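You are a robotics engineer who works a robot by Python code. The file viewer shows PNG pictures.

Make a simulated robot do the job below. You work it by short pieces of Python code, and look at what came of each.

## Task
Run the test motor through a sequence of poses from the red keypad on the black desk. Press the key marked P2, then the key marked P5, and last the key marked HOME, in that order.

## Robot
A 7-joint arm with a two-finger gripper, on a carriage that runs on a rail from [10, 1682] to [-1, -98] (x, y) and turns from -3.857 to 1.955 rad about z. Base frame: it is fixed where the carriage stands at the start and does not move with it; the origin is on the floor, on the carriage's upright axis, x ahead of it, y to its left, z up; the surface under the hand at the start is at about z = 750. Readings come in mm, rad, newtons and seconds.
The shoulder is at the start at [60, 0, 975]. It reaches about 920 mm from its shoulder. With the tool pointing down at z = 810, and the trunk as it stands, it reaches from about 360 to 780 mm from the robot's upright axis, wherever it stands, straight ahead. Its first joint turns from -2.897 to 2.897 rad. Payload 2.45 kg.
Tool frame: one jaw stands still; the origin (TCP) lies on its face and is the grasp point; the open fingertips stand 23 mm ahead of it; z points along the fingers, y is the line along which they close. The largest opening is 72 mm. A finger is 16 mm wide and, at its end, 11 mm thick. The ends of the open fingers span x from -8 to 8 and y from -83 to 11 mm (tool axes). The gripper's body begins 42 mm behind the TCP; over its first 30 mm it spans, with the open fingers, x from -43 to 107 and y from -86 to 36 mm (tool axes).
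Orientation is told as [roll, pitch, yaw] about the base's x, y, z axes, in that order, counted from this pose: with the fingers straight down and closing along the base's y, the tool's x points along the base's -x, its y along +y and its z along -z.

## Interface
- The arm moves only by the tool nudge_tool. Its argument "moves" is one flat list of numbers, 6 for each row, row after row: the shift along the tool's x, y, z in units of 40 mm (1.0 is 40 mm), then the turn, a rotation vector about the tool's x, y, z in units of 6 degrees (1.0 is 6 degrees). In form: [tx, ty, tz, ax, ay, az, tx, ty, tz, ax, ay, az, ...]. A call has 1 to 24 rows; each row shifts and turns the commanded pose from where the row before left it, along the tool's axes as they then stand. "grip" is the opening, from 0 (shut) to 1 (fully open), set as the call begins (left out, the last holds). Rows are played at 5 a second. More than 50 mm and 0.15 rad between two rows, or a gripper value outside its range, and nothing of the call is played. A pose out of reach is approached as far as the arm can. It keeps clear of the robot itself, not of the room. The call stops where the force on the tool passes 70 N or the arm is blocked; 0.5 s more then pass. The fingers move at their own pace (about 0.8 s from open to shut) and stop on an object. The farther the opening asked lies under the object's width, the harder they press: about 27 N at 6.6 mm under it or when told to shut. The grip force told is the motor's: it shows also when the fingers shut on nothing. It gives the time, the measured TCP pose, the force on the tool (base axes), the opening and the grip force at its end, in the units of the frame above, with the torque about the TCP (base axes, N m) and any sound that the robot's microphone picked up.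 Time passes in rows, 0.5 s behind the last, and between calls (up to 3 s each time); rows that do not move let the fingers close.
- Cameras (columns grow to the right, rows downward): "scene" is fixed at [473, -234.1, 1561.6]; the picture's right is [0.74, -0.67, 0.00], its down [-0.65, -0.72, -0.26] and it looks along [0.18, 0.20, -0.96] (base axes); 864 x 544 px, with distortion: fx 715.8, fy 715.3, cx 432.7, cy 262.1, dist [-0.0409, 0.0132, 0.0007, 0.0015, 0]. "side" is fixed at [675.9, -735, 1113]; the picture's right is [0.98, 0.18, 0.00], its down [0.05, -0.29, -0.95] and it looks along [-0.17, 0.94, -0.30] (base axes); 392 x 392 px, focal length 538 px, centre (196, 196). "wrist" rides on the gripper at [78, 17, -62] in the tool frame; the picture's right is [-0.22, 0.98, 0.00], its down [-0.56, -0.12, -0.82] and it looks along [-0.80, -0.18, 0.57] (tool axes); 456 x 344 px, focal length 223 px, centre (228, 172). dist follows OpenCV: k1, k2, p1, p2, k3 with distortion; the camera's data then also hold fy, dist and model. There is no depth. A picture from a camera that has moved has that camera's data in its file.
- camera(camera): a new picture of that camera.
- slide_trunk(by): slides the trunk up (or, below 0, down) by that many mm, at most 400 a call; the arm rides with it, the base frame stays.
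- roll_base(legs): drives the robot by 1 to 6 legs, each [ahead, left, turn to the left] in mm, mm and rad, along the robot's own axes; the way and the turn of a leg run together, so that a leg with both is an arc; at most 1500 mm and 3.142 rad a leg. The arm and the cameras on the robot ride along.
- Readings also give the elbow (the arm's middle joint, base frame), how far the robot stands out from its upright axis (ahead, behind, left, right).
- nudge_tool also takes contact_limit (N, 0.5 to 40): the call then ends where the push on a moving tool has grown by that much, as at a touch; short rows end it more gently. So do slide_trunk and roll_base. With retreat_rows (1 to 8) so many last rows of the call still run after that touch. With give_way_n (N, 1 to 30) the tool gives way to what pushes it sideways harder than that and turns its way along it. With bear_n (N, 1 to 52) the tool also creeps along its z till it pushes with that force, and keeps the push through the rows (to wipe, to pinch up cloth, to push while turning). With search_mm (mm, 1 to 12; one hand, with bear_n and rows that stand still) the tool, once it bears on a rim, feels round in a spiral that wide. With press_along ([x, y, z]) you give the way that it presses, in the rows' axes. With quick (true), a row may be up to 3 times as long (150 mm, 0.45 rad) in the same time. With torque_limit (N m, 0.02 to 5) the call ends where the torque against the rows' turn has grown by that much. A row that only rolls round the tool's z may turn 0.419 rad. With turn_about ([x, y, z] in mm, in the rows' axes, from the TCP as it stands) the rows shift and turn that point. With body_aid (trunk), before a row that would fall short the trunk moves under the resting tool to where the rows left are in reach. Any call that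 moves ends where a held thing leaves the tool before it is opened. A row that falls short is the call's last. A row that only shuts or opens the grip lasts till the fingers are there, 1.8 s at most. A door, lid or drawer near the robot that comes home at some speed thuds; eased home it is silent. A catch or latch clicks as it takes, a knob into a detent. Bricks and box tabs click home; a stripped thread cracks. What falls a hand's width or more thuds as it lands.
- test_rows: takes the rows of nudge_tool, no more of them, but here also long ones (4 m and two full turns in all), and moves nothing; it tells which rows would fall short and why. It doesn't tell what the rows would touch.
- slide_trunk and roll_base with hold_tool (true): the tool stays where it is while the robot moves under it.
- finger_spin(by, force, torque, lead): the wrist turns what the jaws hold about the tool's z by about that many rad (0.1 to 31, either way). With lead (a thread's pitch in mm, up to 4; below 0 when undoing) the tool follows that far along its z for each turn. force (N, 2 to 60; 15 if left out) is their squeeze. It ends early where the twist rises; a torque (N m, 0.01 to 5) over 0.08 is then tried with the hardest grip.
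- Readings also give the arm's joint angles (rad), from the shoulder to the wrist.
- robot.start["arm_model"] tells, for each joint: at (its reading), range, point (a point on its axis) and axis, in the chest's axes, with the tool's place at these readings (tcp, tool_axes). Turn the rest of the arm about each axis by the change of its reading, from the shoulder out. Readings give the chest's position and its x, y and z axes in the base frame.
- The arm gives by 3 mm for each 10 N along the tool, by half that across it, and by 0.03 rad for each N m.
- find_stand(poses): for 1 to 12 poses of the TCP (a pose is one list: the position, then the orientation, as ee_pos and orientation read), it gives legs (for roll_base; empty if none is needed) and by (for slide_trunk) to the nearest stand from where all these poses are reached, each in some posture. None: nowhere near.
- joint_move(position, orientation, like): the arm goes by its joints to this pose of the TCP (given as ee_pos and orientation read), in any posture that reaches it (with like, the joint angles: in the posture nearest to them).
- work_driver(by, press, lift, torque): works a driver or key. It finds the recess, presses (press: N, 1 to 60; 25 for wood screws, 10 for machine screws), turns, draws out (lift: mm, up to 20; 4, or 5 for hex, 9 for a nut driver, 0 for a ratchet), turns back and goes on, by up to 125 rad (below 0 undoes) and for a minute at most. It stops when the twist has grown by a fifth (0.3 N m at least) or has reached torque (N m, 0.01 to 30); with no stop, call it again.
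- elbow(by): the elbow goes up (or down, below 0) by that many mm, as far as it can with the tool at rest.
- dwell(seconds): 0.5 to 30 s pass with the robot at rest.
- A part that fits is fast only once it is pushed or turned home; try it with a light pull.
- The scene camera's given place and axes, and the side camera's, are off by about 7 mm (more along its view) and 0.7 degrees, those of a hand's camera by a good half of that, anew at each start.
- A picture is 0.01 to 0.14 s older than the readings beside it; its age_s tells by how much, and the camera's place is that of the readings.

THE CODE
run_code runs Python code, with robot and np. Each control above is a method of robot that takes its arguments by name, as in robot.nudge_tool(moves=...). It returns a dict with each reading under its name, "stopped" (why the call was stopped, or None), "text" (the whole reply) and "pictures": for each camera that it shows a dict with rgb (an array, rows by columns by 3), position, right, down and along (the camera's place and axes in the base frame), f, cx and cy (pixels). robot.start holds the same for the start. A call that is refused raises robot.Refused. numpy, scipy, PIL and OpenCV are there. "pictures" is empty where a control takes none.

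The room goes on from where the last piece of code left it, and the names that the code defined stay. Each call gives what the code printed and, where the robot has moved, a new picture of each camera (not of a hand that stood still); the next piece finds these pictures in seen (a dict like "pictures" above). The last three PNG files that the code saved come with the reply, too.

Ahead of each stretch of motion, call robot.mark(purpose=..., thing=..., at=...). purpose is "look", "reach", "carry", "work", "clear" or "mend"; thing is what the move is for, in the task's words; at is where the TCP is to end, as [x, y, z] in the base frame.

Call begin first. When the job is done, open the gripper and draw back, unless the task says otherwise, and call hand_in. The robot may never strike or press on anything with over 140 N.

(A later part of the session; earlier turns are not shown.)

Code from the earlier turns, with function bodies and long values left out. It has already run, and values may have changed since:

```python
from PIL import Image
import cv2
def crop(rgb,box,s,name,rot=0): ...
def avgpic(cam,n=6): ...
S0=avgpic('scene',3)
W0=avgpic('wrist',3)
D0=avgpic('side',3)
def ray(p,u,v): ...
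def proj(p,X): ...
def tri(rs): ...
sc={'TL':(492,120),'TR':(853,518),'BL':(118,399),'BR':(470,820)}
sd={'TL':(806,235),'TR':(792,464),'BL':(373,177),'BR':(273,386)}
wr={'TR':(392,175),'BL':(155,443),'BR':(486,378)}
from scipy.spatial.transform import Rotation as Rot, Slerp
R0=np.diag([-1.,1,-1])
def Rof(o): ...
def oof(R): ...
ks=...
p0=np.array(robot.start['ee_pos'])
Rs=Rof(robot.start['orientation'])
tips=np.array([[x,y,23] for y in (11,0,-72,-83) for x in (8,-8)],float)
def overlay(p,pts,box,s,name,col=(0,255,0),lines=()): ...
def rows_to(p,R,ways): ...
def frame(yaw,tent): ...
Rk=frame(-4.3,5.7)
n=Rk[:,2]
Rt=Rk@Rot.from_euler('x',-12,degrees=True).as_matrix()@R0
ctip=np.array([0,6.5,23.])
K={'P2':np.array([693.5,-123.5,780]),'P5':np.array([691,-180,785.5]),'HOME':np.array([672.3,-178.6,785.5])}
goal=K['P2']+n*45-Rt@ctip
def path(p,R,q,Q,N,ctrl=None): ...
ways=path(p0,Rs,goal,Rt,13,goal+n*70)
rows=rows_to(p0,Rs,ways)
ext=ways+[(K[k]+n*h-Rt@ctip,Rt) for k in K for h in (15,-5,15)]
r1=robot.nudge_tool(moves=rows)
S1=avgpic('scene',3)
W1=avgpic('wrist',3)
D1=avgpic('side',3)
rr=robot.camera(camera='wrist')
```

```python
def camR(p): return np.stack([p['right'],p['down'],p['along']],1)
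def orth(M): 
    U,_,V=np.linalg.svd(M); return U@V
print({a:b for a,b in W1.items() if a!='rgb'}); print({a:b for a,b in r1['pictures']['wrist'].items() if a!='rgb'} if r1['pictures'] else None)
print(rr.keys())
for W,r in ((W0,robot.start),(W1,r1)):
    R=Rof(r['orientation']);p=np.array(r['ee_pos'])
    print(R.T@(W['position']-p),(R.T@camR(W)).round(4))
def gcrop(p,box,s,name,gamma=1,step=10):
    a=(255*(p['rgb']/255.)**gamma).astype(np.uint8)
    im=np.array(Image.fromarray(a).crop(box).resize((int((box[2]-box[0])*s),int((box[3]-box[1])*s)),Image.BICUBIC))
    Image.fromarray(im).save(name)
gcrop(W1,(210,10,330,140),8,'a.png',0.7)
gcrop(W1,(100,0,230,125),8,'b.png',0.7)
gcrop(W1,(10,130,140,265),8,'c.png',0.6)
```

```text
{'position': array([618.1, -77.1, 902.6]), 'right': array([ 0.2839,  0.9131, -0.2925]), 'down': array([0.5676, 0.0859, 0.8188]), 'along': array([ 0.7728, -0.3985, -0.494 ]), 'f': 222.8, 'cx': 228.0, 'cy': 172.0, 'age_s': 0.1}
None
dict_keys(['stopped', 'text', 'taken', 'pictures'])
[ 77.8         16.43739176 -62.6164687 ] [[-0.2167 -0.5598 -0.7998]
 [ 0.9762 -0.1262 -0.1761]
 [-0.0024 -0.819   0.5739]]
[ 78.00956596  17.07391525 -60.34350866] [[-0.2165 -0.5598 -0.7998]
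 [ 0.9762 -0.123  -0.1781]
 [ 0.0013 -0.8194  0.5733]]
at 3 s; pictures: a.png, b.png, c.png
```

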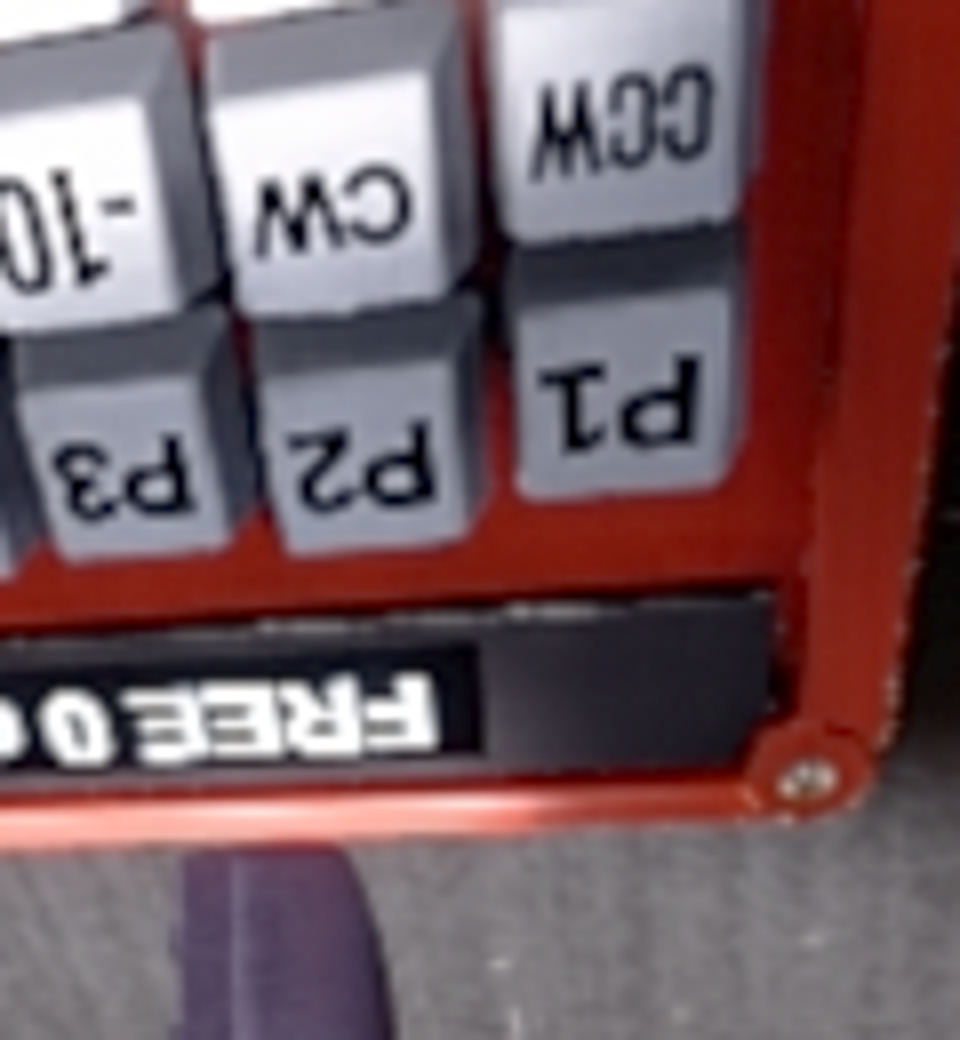

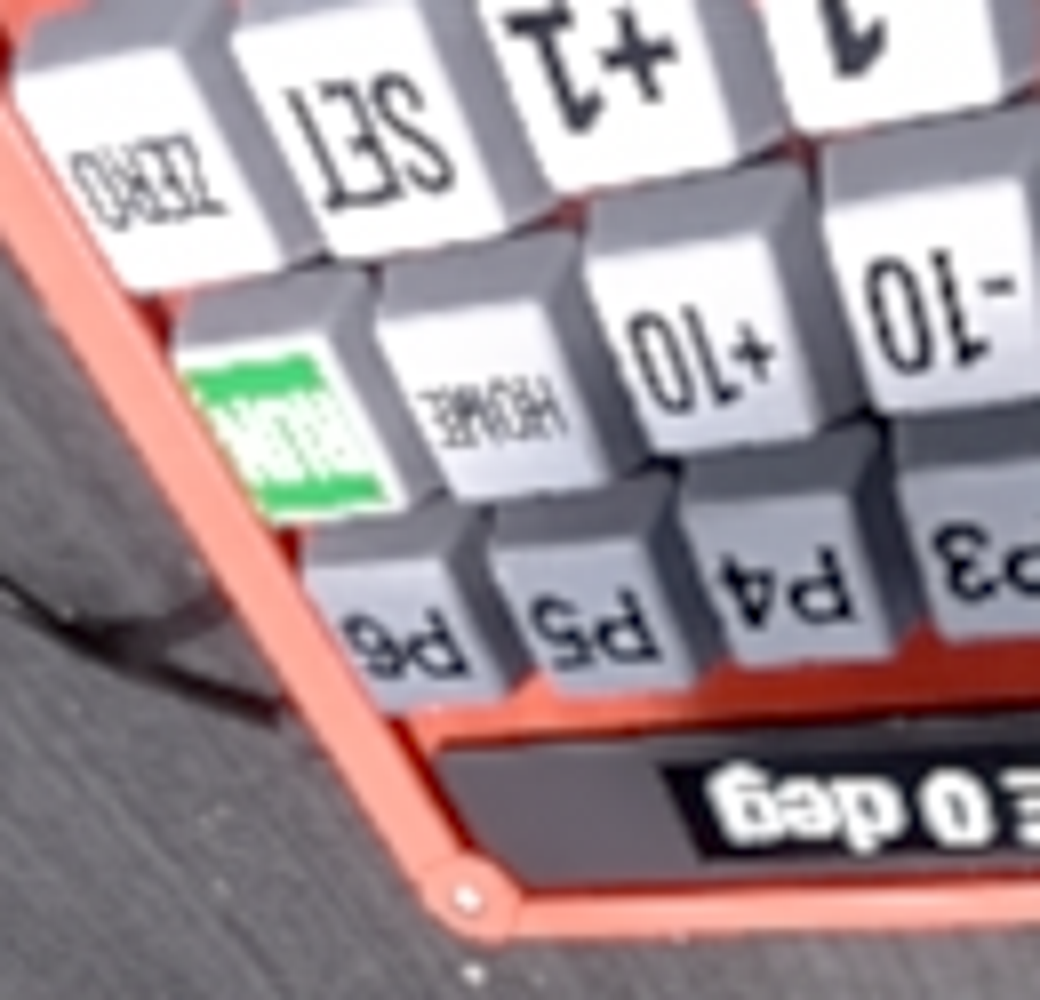

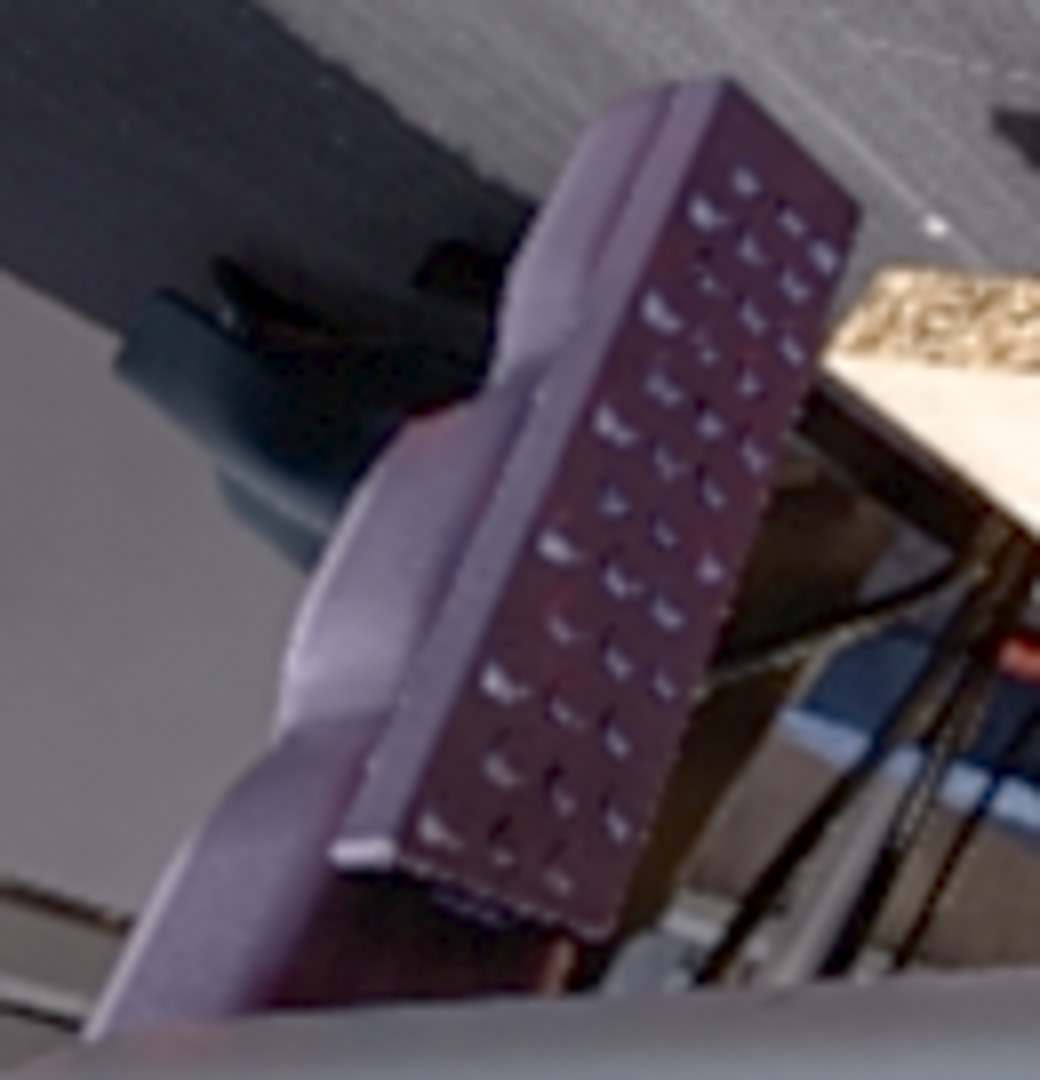

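```python
from scipy.optimize import least_squares
Mp=np.array([77.8,16.7,-62.4]); MR=orth(Rof([0.0014,0,0]).T@camR(W0))
def toolpose(W):
    R=orth(camR(W))@MR.T
    return W['position']-R@Mp,R
print(toolpose(W1)[0],oof(toolpose(W1)[1]),goal,oof(Rt))
def corr(p,e):
    q=dict(p); C=orth(camR(p)); C2=C@Rot.from_rotvec(e[3:]).as_matrix()
    q['position']=p['position']+C@e[:3]; q['right'],q['down'],q['along']=C2.T
    return q
names=[['P1','P2','P3','P4','P5','P6'],['CCW','CW','-10','+10','HOME','RUN'],['-90','+90','-1','+1','SET','ZERO'],['HOLD','FREE','SLOW','FAST','BACK','STOP']]
idx={k:(r,c) for r,row in enumerate(names) for c,k in enumerate(row)}
views={'S0':(S0,0,W0),'D0':(D0,1,W0),'W0':(W0,2,W0),'W1':(W1,2,W1),'D1':(D1,1,W1),'S1':(S1,0,W1)}
obs=[]
def add(v,f,uv,box,s,sig): obs.append((v,f,np.array(box)+np.array(uv)/s,sig))
cs=[(-1,-1),(-1,1),(1,1),(1,-1)]
for k,c in {'P1':[(515,310),(725,287),(722,488),(523,502)],'P2':[(260,380),(440,358),(465,540),(288,556)],'P3':[(20,398),(190,376),(228,547),(66,564)],'CW':[(210,100),(424,68),(447,298),(245,320)]}.items():
    for s_,uv in zip(cs,c): add('W1',('k',k,s_),uv,(210,10),8,.4)
for k,c in {'P4':[(683,510),(843,490),(893,655),(738,670)],'P5':[(494,552),(637,535),(697,686),(556,698)],'P6':[(303,570),(437,555),(507,698),(375,712)],'HOME':[(380,322),(540,298),(604,483),(455,502)],'+10':[(585,260),(762,230),(816,432),(648,455)],'RUN':[(175,350),(324,325),(402,505),(255,525)],'ZERO':[(12,78),(178,45),(283,268),(128,296)]}.items():
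    for s_,uv in zip(cs,c): add('W1',('k',k,s_),uv,(100,0),8,.4)
add('W1',('s','TL'),(808,779),(210,10),8,.3); add('W1',('s','TR'),(467,897),(100,0),8,.3)
for k in sc: add('S0',('s',k),sc[k],(420,190),5,.3); add('D0',('s',k),sd[k],(170,260),5,.4)
for k in wr: add('W0',('s',k),-np.array(wr[k]),(280,180),4,.4)
for k,(a,b,c) in ks.items():
    add('S0',('k',k,(0,0)),a,(420,190),5,.4); add('D0',('k',k,(0,0)),b,(170,260),5,.5); add('W0',('k',k,(0,0)),-np.array(c),(280,180),4,.5)
for k,a in {'P1':(402,257),'P3':(514,374),'P4':(571,433),'P6':(689,553)}.items(): add('S0',('k',k,(0,0)),a,(420,190),5,.4)
add('W1',('f',1,-72,0),(727,76),(10,130),8,.5);add('W1',('f',-1,-72,0),(864,207),(10,130),8,.5)
add('W1',('f',1,-72,1),(394,862),(10,130),8,.7);add('W1',('f',-1,-72,1),(604,942),(10,130),8,.7)
add('W1',('f',1,0,0),(183,848),(210,10),8,.5)
add('D0',('f',1,0,0),(428,638),(120,60),10,.4);add('D0',('f',-1,0,0),(550,641),(120,60),10,.5)
add('D0',('f',-1,-72,0),(402,757),(120,60),10,.6)
# params: 18 cam, 6 pose, pitch, half, 5 offs, screws(cx,cy,a,b,z), finger(w,zt,zb)
x0=np.r_[np.zeros(18),692,-104,778,-.1,0,-.075,19,7,np.zeros(5),-15,-47,56,62,-8,7.5,23,-20]
def kframe(x): return x[18:21],Rot.from_euler('xyz',x[21:24]).as_matrix()
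def feat(x,f,W=None):
    o,R=kframe(x)
    if f[0]=='k':
        r,c=idx[f[1]]; off=np.r_[0,x[26:31]]
        return o+R@np.array([off[c]-r*x[24]+f[2][0]*x[25],-c*x[24]+f[2][1]*x[25],0])
    if f[0]=='s':
        return o+R@np.array([x[31]+(1 if f[1][0]=='T' else -1)*x[33],x[32]+(1 if f[1][1]=='L' else -1)*x[34],x[35]])
    p,Q=toolpose(W)
    return p+Q@np.array([f[1]*x[36],f[2],x[37+f[3]]])
def res(x):
    cams={v:corr(p,x[6*i:6*i+6]) for v,(p,i,W) in views.items()}
    out=[(proj(cams[v],feat(x,f,views[v][2]))[0]-uv)/sig for v,f,uv,sig in obs]
    sg=np.r_[4,4,7,[.008]*3,4,4,7,[.008]*3,2.3,2.3,4,[.005]*3]
    return np.r_[np.concatenate(out),x[:18]/sg,(x[36]-7.7)/.5,(x[37]-22.8)/.4,x[22]/.003]
def fit(x0):
    s=least_squares(res,x0,x_scale='jac',loss='soft_l1',f_scale=2); x=s.x
    sd_=np.sqrt(np.diag(np.linalg.inv(s.jac.T@s.jac)))
    np.set_printoptions(suppress=True,precision=3,linewidth=150)
    print('rms',np.sqrt(np.mean(s.fun**2)));print(x[:18].reshape(3,6));print(x[18:]);print(sd_[18:])
    for i,o in enumerate(obs):
        e=s.fun[2*i:2*i+2]
        if np.abs(e).max()>1.8 or o[1][0]=='f': print(o[0],o[1],e*o[3])
    for k in K: print(k,feat(x,('k',k,(0,0))))
    return x
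x=fit(x0)
def keylines(x): return [np.array([feat(x,('k',k,s_)) for s_ in cs]) for k in idx]
def tiplines(W):
    p,R=toolpose(W)
    return [p+np.array([[8,a,23],[8,b,23],[-8,b,23],[-8,a,23]])@R.T for a,b in((0,11),(-72,-83))]
overlay(corr(W1,x[12:18]),[],(40,0,340,260),4,'a.png',lines=keylines(x)[:18]+tiplines(W1))
overlay(corr(D1,x[6:12]),[],(210,220,350,380),6,'b.png',lines=keylines(x)+tiplines(W1))
overlay(corr(S1,x[0:6]),[],(430,190,610,370),6,'c.png',lines=keylines(x)+tiplines(W1))
```

```text
[ 693.16837227 -117.30213649  848.06544484] [-3.04339355e-01  8.36826416e-05 -7.28511273e-02] [ 693.89512661 -118.24498441  848.66492961] [-0.30892328  0.         -0.07504916]
rms 0.9809457010445995
[[-2.88   0.344 -5.714  0.002 -0.001  0.004]
 [-0.293  1.776 -0.739  0.    -0.007  0.001]
 [-3.043 -0.949  0.57   0.003 -0.001  0.003]]
[ 688.864 -105.385  776.738   -0.094    0.002   -0.08    18.88     7.072    2.99     2.281    3.108    5.183    5.225  -14.896  -47.171   56.076
   63.109   -7.415    7.363   22.729  -31.063]
[0.644 0.557 0.913 0.003 0.002 0.003 0.099 0.049 0.156 0.196 0.184 0.201 0.215 0.255 0.289 0.262 0.308 0.286 0.16  0.393 0.565]
W1 ('k', 'P2', (-1, 1)) [1.187 0.491]
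W1 ('k', 'P5', (-1, -1)) [-1.035  0.169]
W1 ('k', 'HOME', (-1, -1)) [-0.981 -0.044]
W1 ('k', 'HOME', (1, 1)) [1.102 0.035]
W1 ('k', '+10', (1, 1)) [0.952 0.148]
W1 ('k', '+10', (1, -1)) [ 1.026 -0.38 ]
W1 ('k', 'RUN', (-1, -1)) [-0.812  0.17 ]
W1 ('k', 'RUN', (1, 1)) [1.029 0.066]
W1 ('k', 'RUN', (1, -1)) [ 1.607 -0.526]
W1 ('k', 'ZERO', (1, -1)) [ 0.444 -0.957]
D0 ('s', 'BR') [0.777 0.257]
W1 ('f', 1, -72, 0) [ 1.008 -0.361]
W1 ('f', -1, -72, 0) [0.544 0.114]
W1 ('f', 1, -72, 1) [-0.729 -0.489]
W1 ('f', -1, -72, 1) [-0.189  0.126]
W1 ('f', 1, 0, 0) [-0.631  0.115]
D0 ('f', 1, 0, 0) [ 0.239 -0.138]
D0 ('f', -1, 0, 0) [-0.595 -0.108]
D0 ('f', -1, -72, 0) [ 0.076 -0.965]
P2 [ 690.34  -124.361  778.513]
P5 [ 688.011 -180.745  783.851]
HOME [ 669.191 -179.23   783.886]
at 3 s; pictures: a.png, b.png, c.png
```

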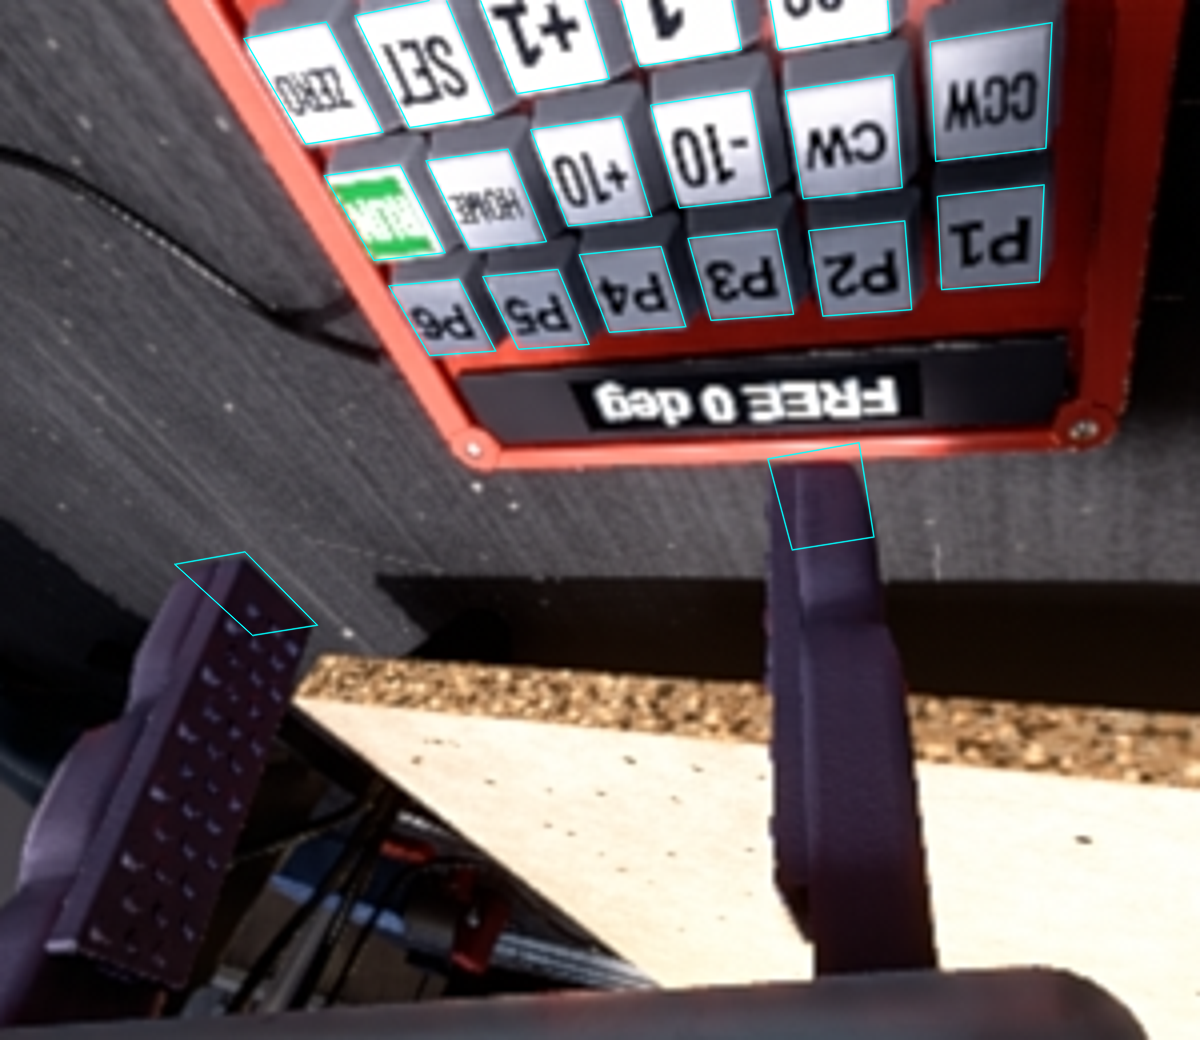

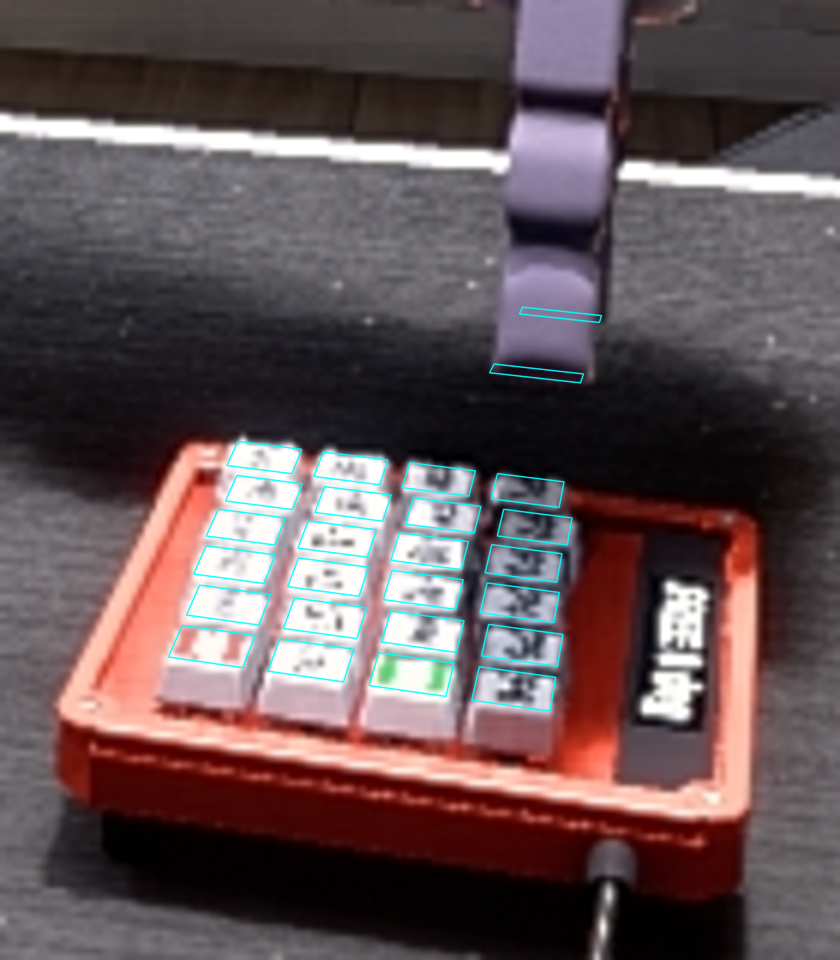

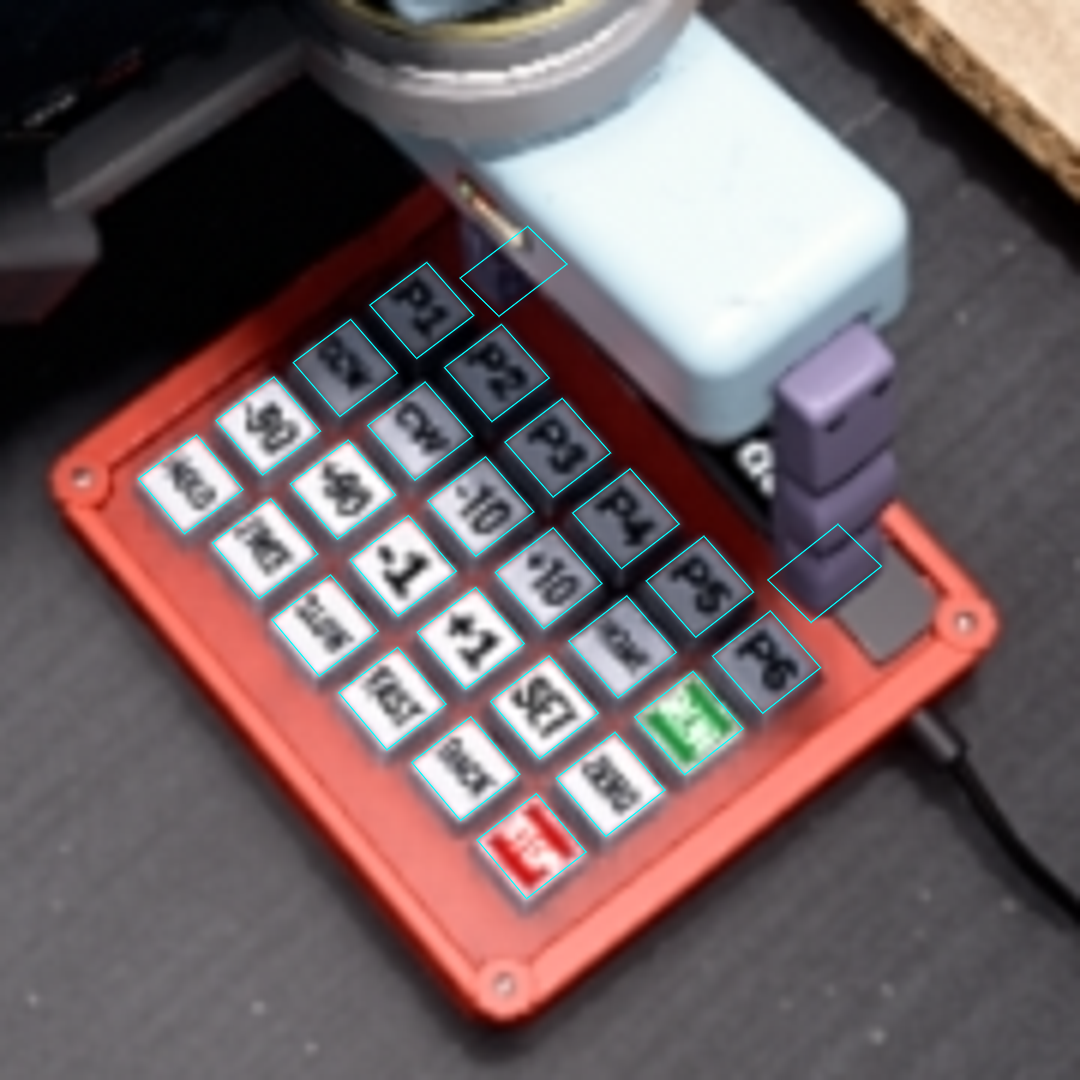

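```python
add('D1',('f',0,-77,0),(544.5,373),(210,220),6,.35)
add('D0',('f',0,-77,0),(320,764),(120,60),10,.4)
x=fit(x)
def upd(x):
    global Rk,n,Rt,K
    Rk=kframe(x)[1]; n=Rk[:,2]
    K={k:feat(x,('k',k,(0,0))) for k in K}
Rcmd=Rt.copy(); pcmd=goal.copy()
upd(x)
Rt=Rk@Rot.from_euler('x',-12.3,degrees=True).as_matrix()@R0
ctip=np.array([0,6.5,23.])
g2=K['P2']+n*8-Rt@ctip
print(g2,oof(Rt))
robot.mark(purpose='reach',thing='key marked P2',at=[float(v) for v in g2])
r2=robot.nudge_tool(moves=rows_to(pcmd,Rcmd,path(pcmd,Rcmd,g2,Rt,5)))
pcmd,Rcmd=g2,Rt
print(r2['text'])
S2=avgpic('scene',3); W2=avgpic('wrist',3); D2=avgpic('side',3)
def report(W,k):
    p,R=toolpose(W); print('tcp',p,oof(R),'tip rel key',Rk.T@(p+R@ctip-K[k]))
report(W2,'P2')
def show(W,D,S):
    overlay(corr(W,x[12:18]),[],(40,20,340,220),4,'a.png',lines=keylines(x)[:18]+tiplines(W))
    overlay(corr(D,x[6:12]),[],(210,240,350,380),7,'b.png',lines=keylines(x)+tiplines(W))
    overlay(corr(S,x[0:6]),[],(430,190,630,370),5,'c.png',lines=tiplines(W))
show(W2,D2,S2)
```

```text
rms 1.0080643915755234
[[-2.997  0.135 -5.024  0.001 -0.002  0.003]
 [-0.142  0.833  1.135 -0.001 -0.007  0.003]
 [-2.967 -0.923 -0.027  0.003 -0.     0.002]]
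[ 688.251 -104.993  777.129   -0.095    0.002   -0.079   18.852    7.06     2.991    2.286    3.116    5.182    5.231  -14.906  -47.087   56.005
   63.023   -7.417    7.417   22.738  -31.316]
[0.447 0.494 0.645 0.003 0.002 0.003 0.073 0.042 0.155 0.196 0.183 0.2   0.215 0.252 0.232 0.207 0.236 0.286 0.162 0.392 0.554]
W1 ('k', 'P2', (-1, 1)) [1.188 0.49 ]
W1 ('k', 'P5', (-1, -1)) [-1.051  0.16 ]
W1 ('k', 'HOME', (-1, -1)) [-0.986 -0.065]
W1 ('k', 'HOME', (1, 1)) [1.092 0.021]
W1 ('k', '+10', (1, 1)) [0.955 0.145]
W1 ('k', '+10', (1, -1)) [ 1.027 -0.386]
W1 ('k', 'RUN', (-1, -1)) [-0.825  0.158]
W1 ('k', 'RUN', (1, 1)) [1.013 0.061]
W1 ('k', 'RUN', (1, -1)) [ 1.584 -0.533]
W1 ('k', 'ZERO', (1, -1)) [ 0.432 -0.976]
D0 ('s', 'TL') [-0.204 -0.734]
D0 ('s', 'BR') [0.85  0.349]
W1 ('f', 1, -72, 0) [ 1.203 -0.397]
W1 ('f', -1, -72, 0) [0.732 0.144]
W1 ('f', 1, -72, 1) [-0.608 -0.466]
W1 ('f', -1, -72, 1) [-0.046  0.201]
W1 ('f', 1, 0, 0) [-0.973  0.388]
D0 ('f', 1, 0, 0) [-0.013  0.048]
D0 ('f', -1, 0, 0) [-0.731  0.059]
D0 ('f', -1, -72, 0) [-0.098 -0.67 ]
D1 ('f', 0, -77, 0) [-0.721  0.247]
D0 ('f', 0, -77, 0) [ 0.595 -0.725]
P2 [ 689.748 -123.938  778.916]
P5 [ 687.478 -180.234  784.293]
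HOME [ 668.686 -178.739  784.339]
[ 689.95  -122.361  810.766] [-0.31   0.002 -0.079]
clock: 4.2
ee_pos: [689.1, -122.1, 810.9]
orientation: [-0.311, 0.007, -0.078]
wrist_force: [0.6, -0.3, -1.2]
torque: [0.0, -0.03, -0.02]
width: 72.0
finger_force: 0.0
joint angles: [0.016, 1.014, -0.173, 1.251, -0.49, 1.042, -0.173]
elbow: [424.7, -10.8, 1158.6]
joints allow a turn about the tool's z of: [4.712, -3.142]
trunk travel left (down, up): [-458.0, 132.0]
robot x, y, heading: [-2.7, 0.1, -0.001]
stands out: [749.0, 228.0, 1893.0, 309.0]
chest position: [-0.2, -0.2, 975.5]
chest axes: [[1.0, 0.0, 0.0], [0.0, 1.0, 0.0], [0.0, 0.0, 1.0]]
tcp [ 688.259 -121.787  809.315] [-0.309  0.005 -0.08 ] tip rel key [-1.801  0.597  6.595]
at 4 s; pictures: scene, wrist, side, a.png, b.png, c.png
```

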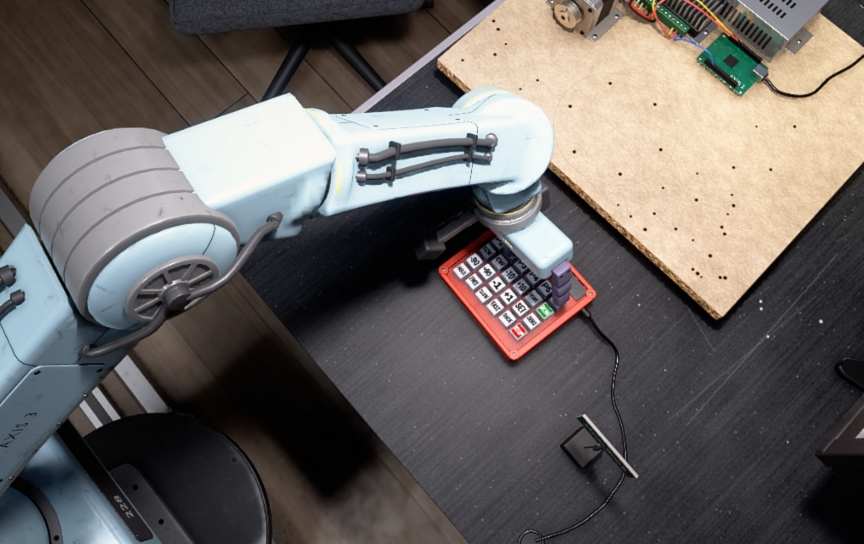

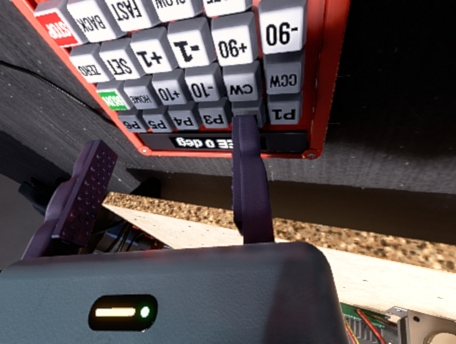

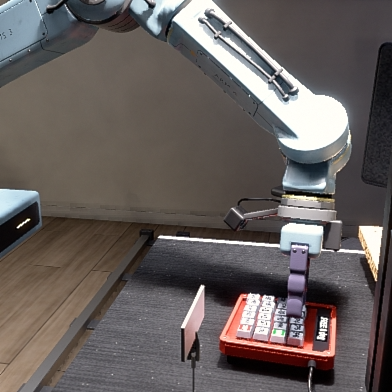

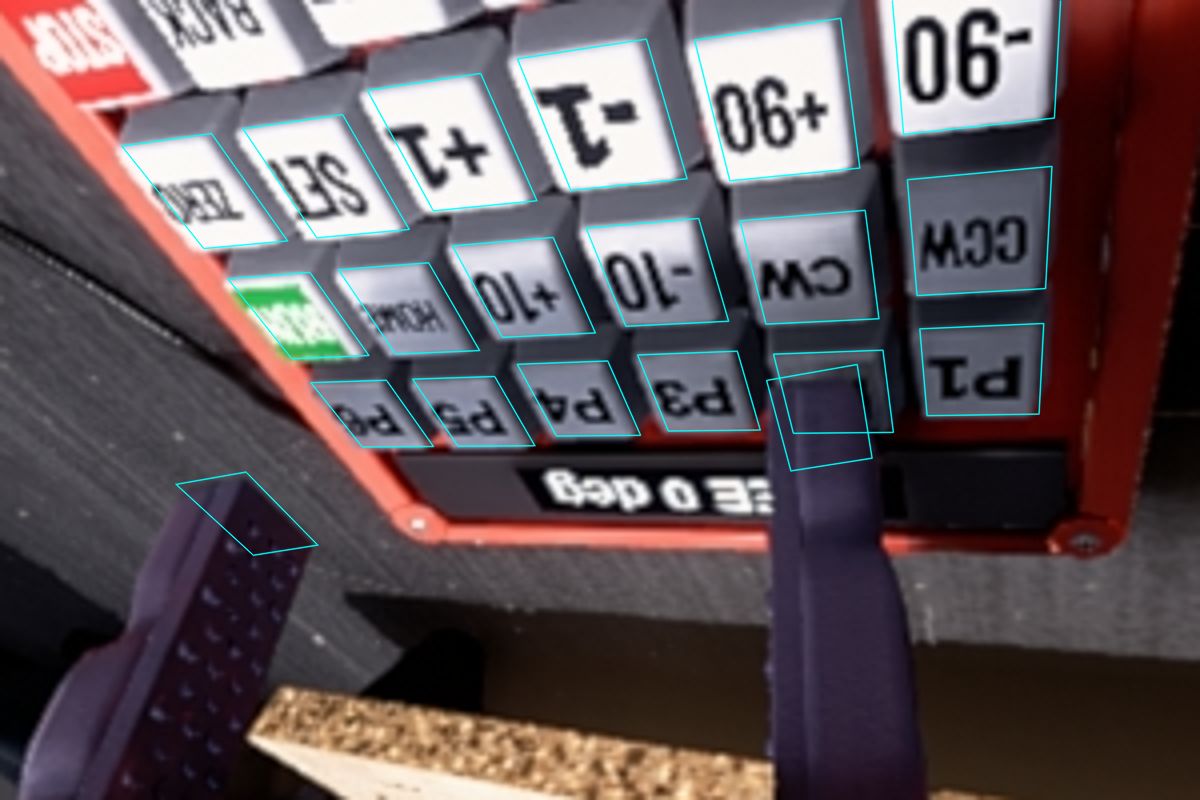

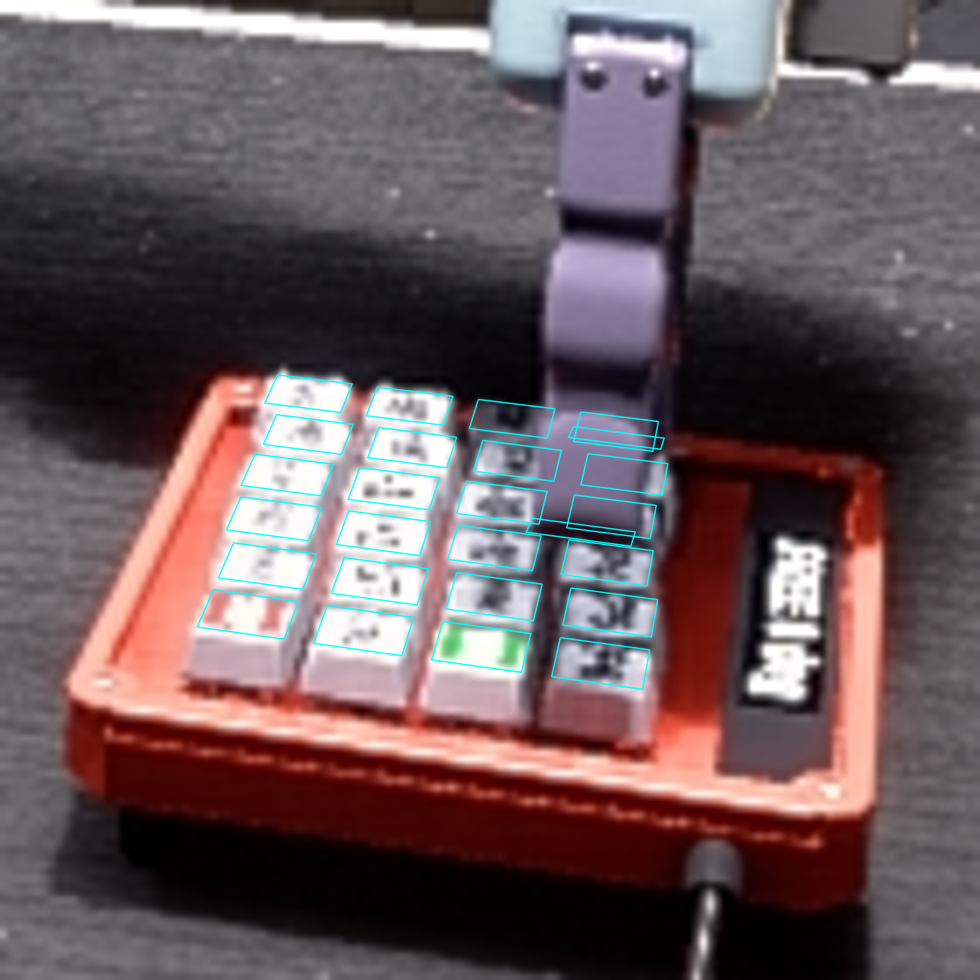

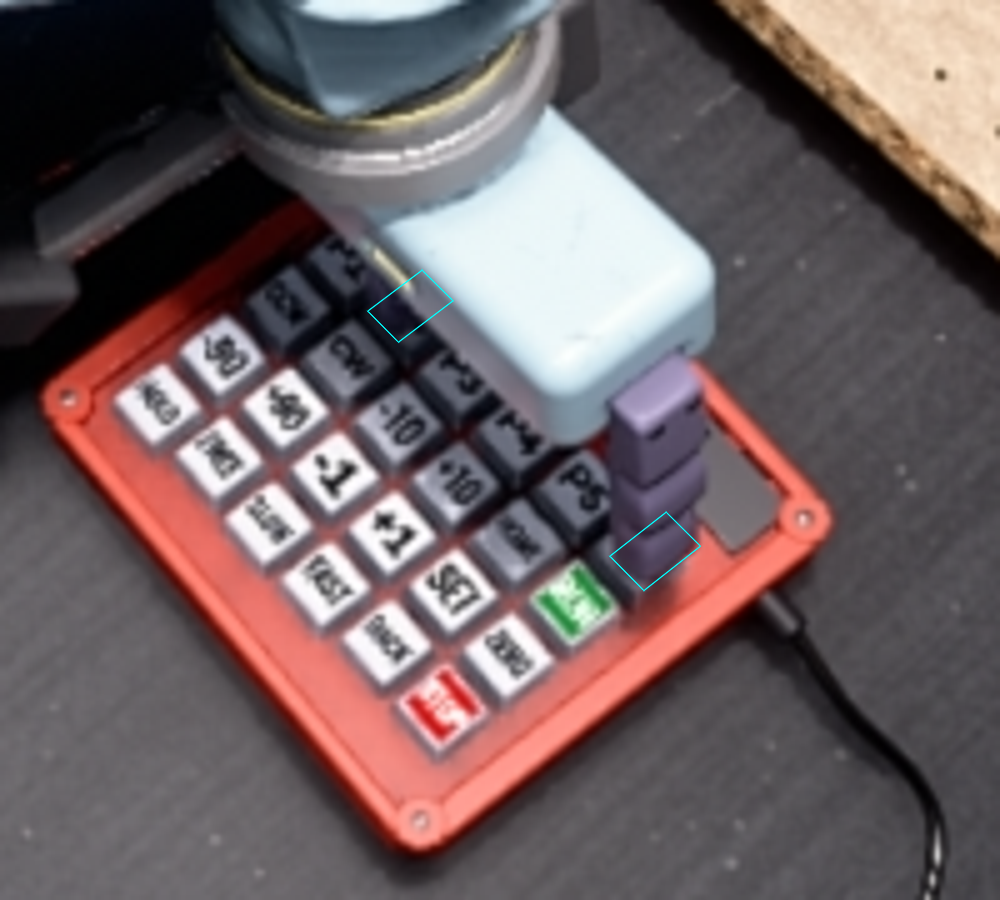

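```python
def rect(cam,k,half=9,res_=0.15):
    g=np.arange(-half,half+1e-6,res_); A,B=np.meshgrid(g,g,indexing='ij')
    X=feat(x,('k',k,(0,0)))+A[...,None]*Rk[:,0]+B[...,None]*Rk[:,1]
    uv=(proj(cam,X.reshape(-1,3))-.5).reshape(len(g),len(g),2).astype(np.float32)
    ok=uv.min()>0 and uv[...,0].max()<455
    return cv2.remap(cam['rgb'].astype(np.float32).mean(2),uv[...,0],uv[...,1],cv2.INTER_CUBIC),ok
def locate(W,k0):
    c1=corr(W1,x[12:18]); base=corr(W,x[12:18]); e=np.zeros(6)
    for it in range(3):
        c=corr(base,e); XX=[];UV=[];used=[]
        for k in idx:
            T,ok1=rect(c1,k,6); I,ok2=rect(c,k,9)
            if not(ok1 and ok2): continue
            m=cv2.matchTemplate(I,T,cv2.TM_CCOEFF_NORMED); i,j=np.unravel_index(m.argmax(),m.shape)
            if m.max()<.75: continue
            X=feat(x,('k',k,(0,0))); d=(np.array([i,j])-20)*.15
            XX.append(X);UV.append(proj(c,X+Rk[:,:2]@d)[0]);used.append(k)
        XX=np.array(XX);UV=np.array(UV)
        s=least_squares(lambda e:np.r_[((proj(corr(base,e),XX)-UV)/.4).ravel(),e[:3]/1.,e[3:]/.004],e,loss='soft_l1',x_scale='jac'); e=s.x
    c=corr(base,e); p,R=toolpose(W)
    dR=camR(c)@camR(base).T; p2=c['position']+dR@(p-base['position']); R2=dR@R
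    rel=Rk.T@(p2+R2@ctip-K[k0])
    print(used,'rms px',np.sqrt(np.mean(s.fun[:-6]**2))*.4,'e',e,'\ntip rel',k0,rel,' by readings',Rk.T@(p+R@ctip-K[k0]),' commanded',Rk.T@(pcmd+Rcmd@ctip-K[k0]))
    return rel
rel=locate(W2,'P2')
gcrop(W2,(200,70,320,170),9,'a.png',.7)
gcrop(D2,(265,280,325,345),14,'b.png',.7)
```

```text
['P1', 'P3', 'P4', 'P5', 'P6', 'CCW', 'CW', '-10', '+10', 'HOME', 'RUN', 'SET', 'ZERO'] rms px 0.08570241516108733 e [ 0.683 -0.329  0.263  0.     0.002  0.001] 
tip rel P2 [-1.62   1.353  5.991]  by readings [-1.801  0.597  6.595]  commanded [0. 0. 8.]
at 4 s; pictures: a.png, b.png
```

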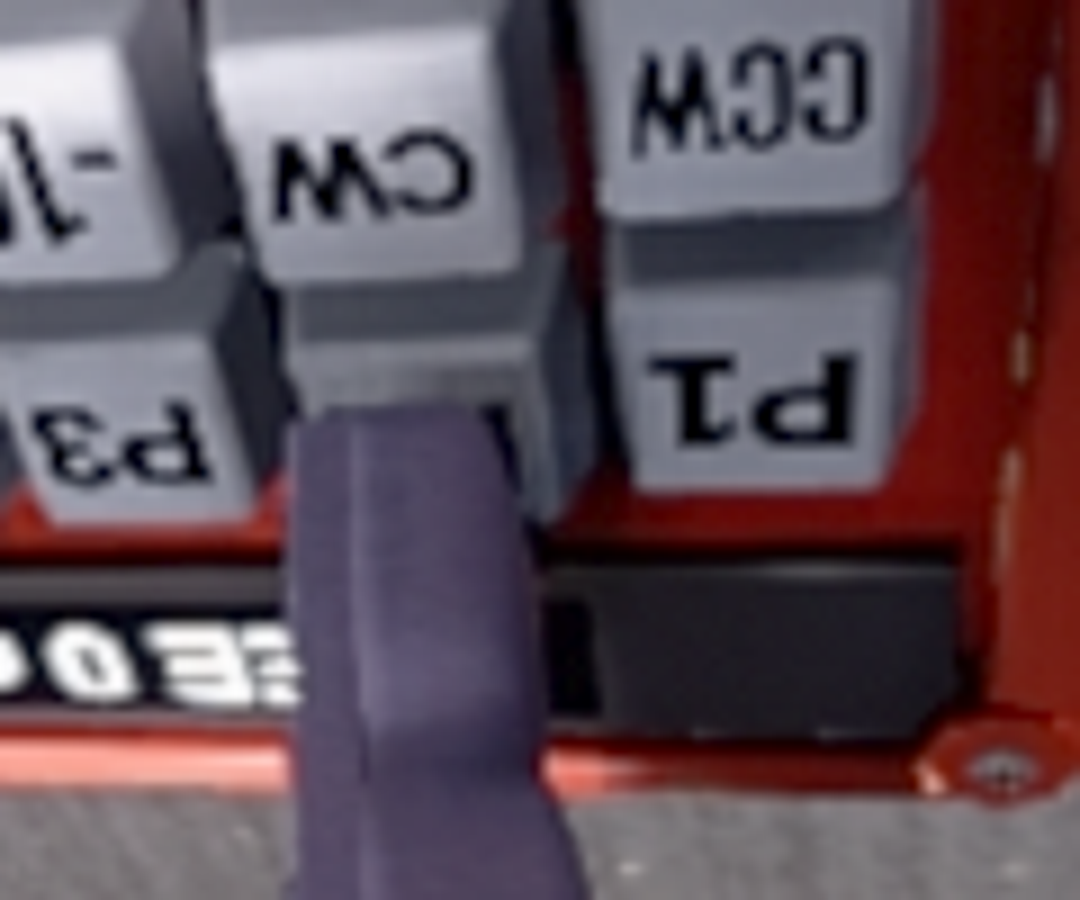

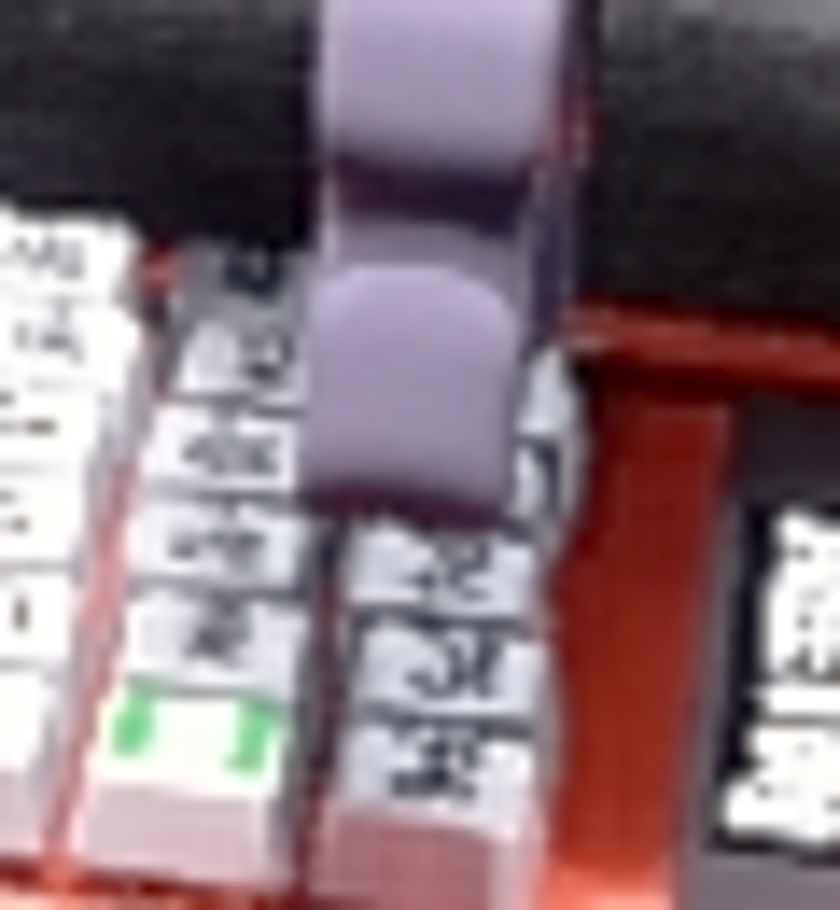

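```python
def press(k,rel,aim,limit=4.,depth=6.,up=14.):
    d=np.array([aim[0]-rel[0],aim[1]-rel[1],0])
    h=rel[2]-2.0
    steps=[d*.65+[0,0,-h*.5],d*.35+[0,0,-h*.5]]
    N=int(np.ceil((2.0+depth)/1.4))
    steps+=[np.array([0,0,-(2.0+depth)/N])]*N
    end=pcmd+Rk@np.sum(steps,0)
    steps+=[np.array([0,0,up*.5])]*2
    mv=[]
    for s in steps: mv+=list(Rcmd.T@Rk@s/40)+[0,0,0]
    robot.mark(purpose='work',thing='key marked '+k,at=[float(v) for v in end])
    r=robot.nudge_tool(moves=[float(v) for v in mv],contact_limit=limit,retreat_rows=2)
    print(r['text']); return r
r3=press('P2',rel,(0.8,0))
S3=avgpic('scene',2); W3=avgpic('wrist',3); D3=avgpic('side',3)
rel=locate(W3,'P2')
crop(W3['rgb'],(60,0,360,220),4,'a.png',180)
crop(D3['rgb'],(210,240,350,380),6,'b.png',90)
```

```text
clock: 7.1
ee_pos: [690.3, -121.9, 809.8]
orientation: [-0.311, 0.005, -0.081]
wrist_force: [-1.0, 0.3, -0.2]
torque: [-0.04, -0.03, -0.02]
width: 72.0
finger_force: 0.0
joint angles: [0.016, 1.023, -0.173, 1.237, -0.492, 1.049, -0.176]
elbow: [425.6, -11.5, 1156.7]
joints allow a turn about the tool's z of: [4.712, -3.142]
a touch in row 9; it went on from row 10
trunk travel left (down, up): [-459.0, 131.0]
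robot x, y, heading: [-2.7, 0.1, -0.001]
stands out: [751.0, 228.0, 1893.0, 309.0]
chest position: [-0.1, -0.2, 975.5]
chest axes: [[1.0, 0.0, -0.0001], [0.0, 1.0, 0.0], [0.0001, 0.0, 1.0]]
heard: click
['P1', 'P3', 'P4', 'P5', 'P6', 'CCW', 'CW', '-10', '+10', 'HOME', 'RUN', 'SET', 'ZERO'] rms px 0.11887575289579572 e [ 0.873 -2.788  0.391  0.001  0.002  0.001] 
tip rel P2 [0.776 1.257 4.177]  by readings [1.884 0.417 6.985]  commanded [0. 0. 8.]
at 7 s; pictures: scene, wrist, side, a.png, b.png
```

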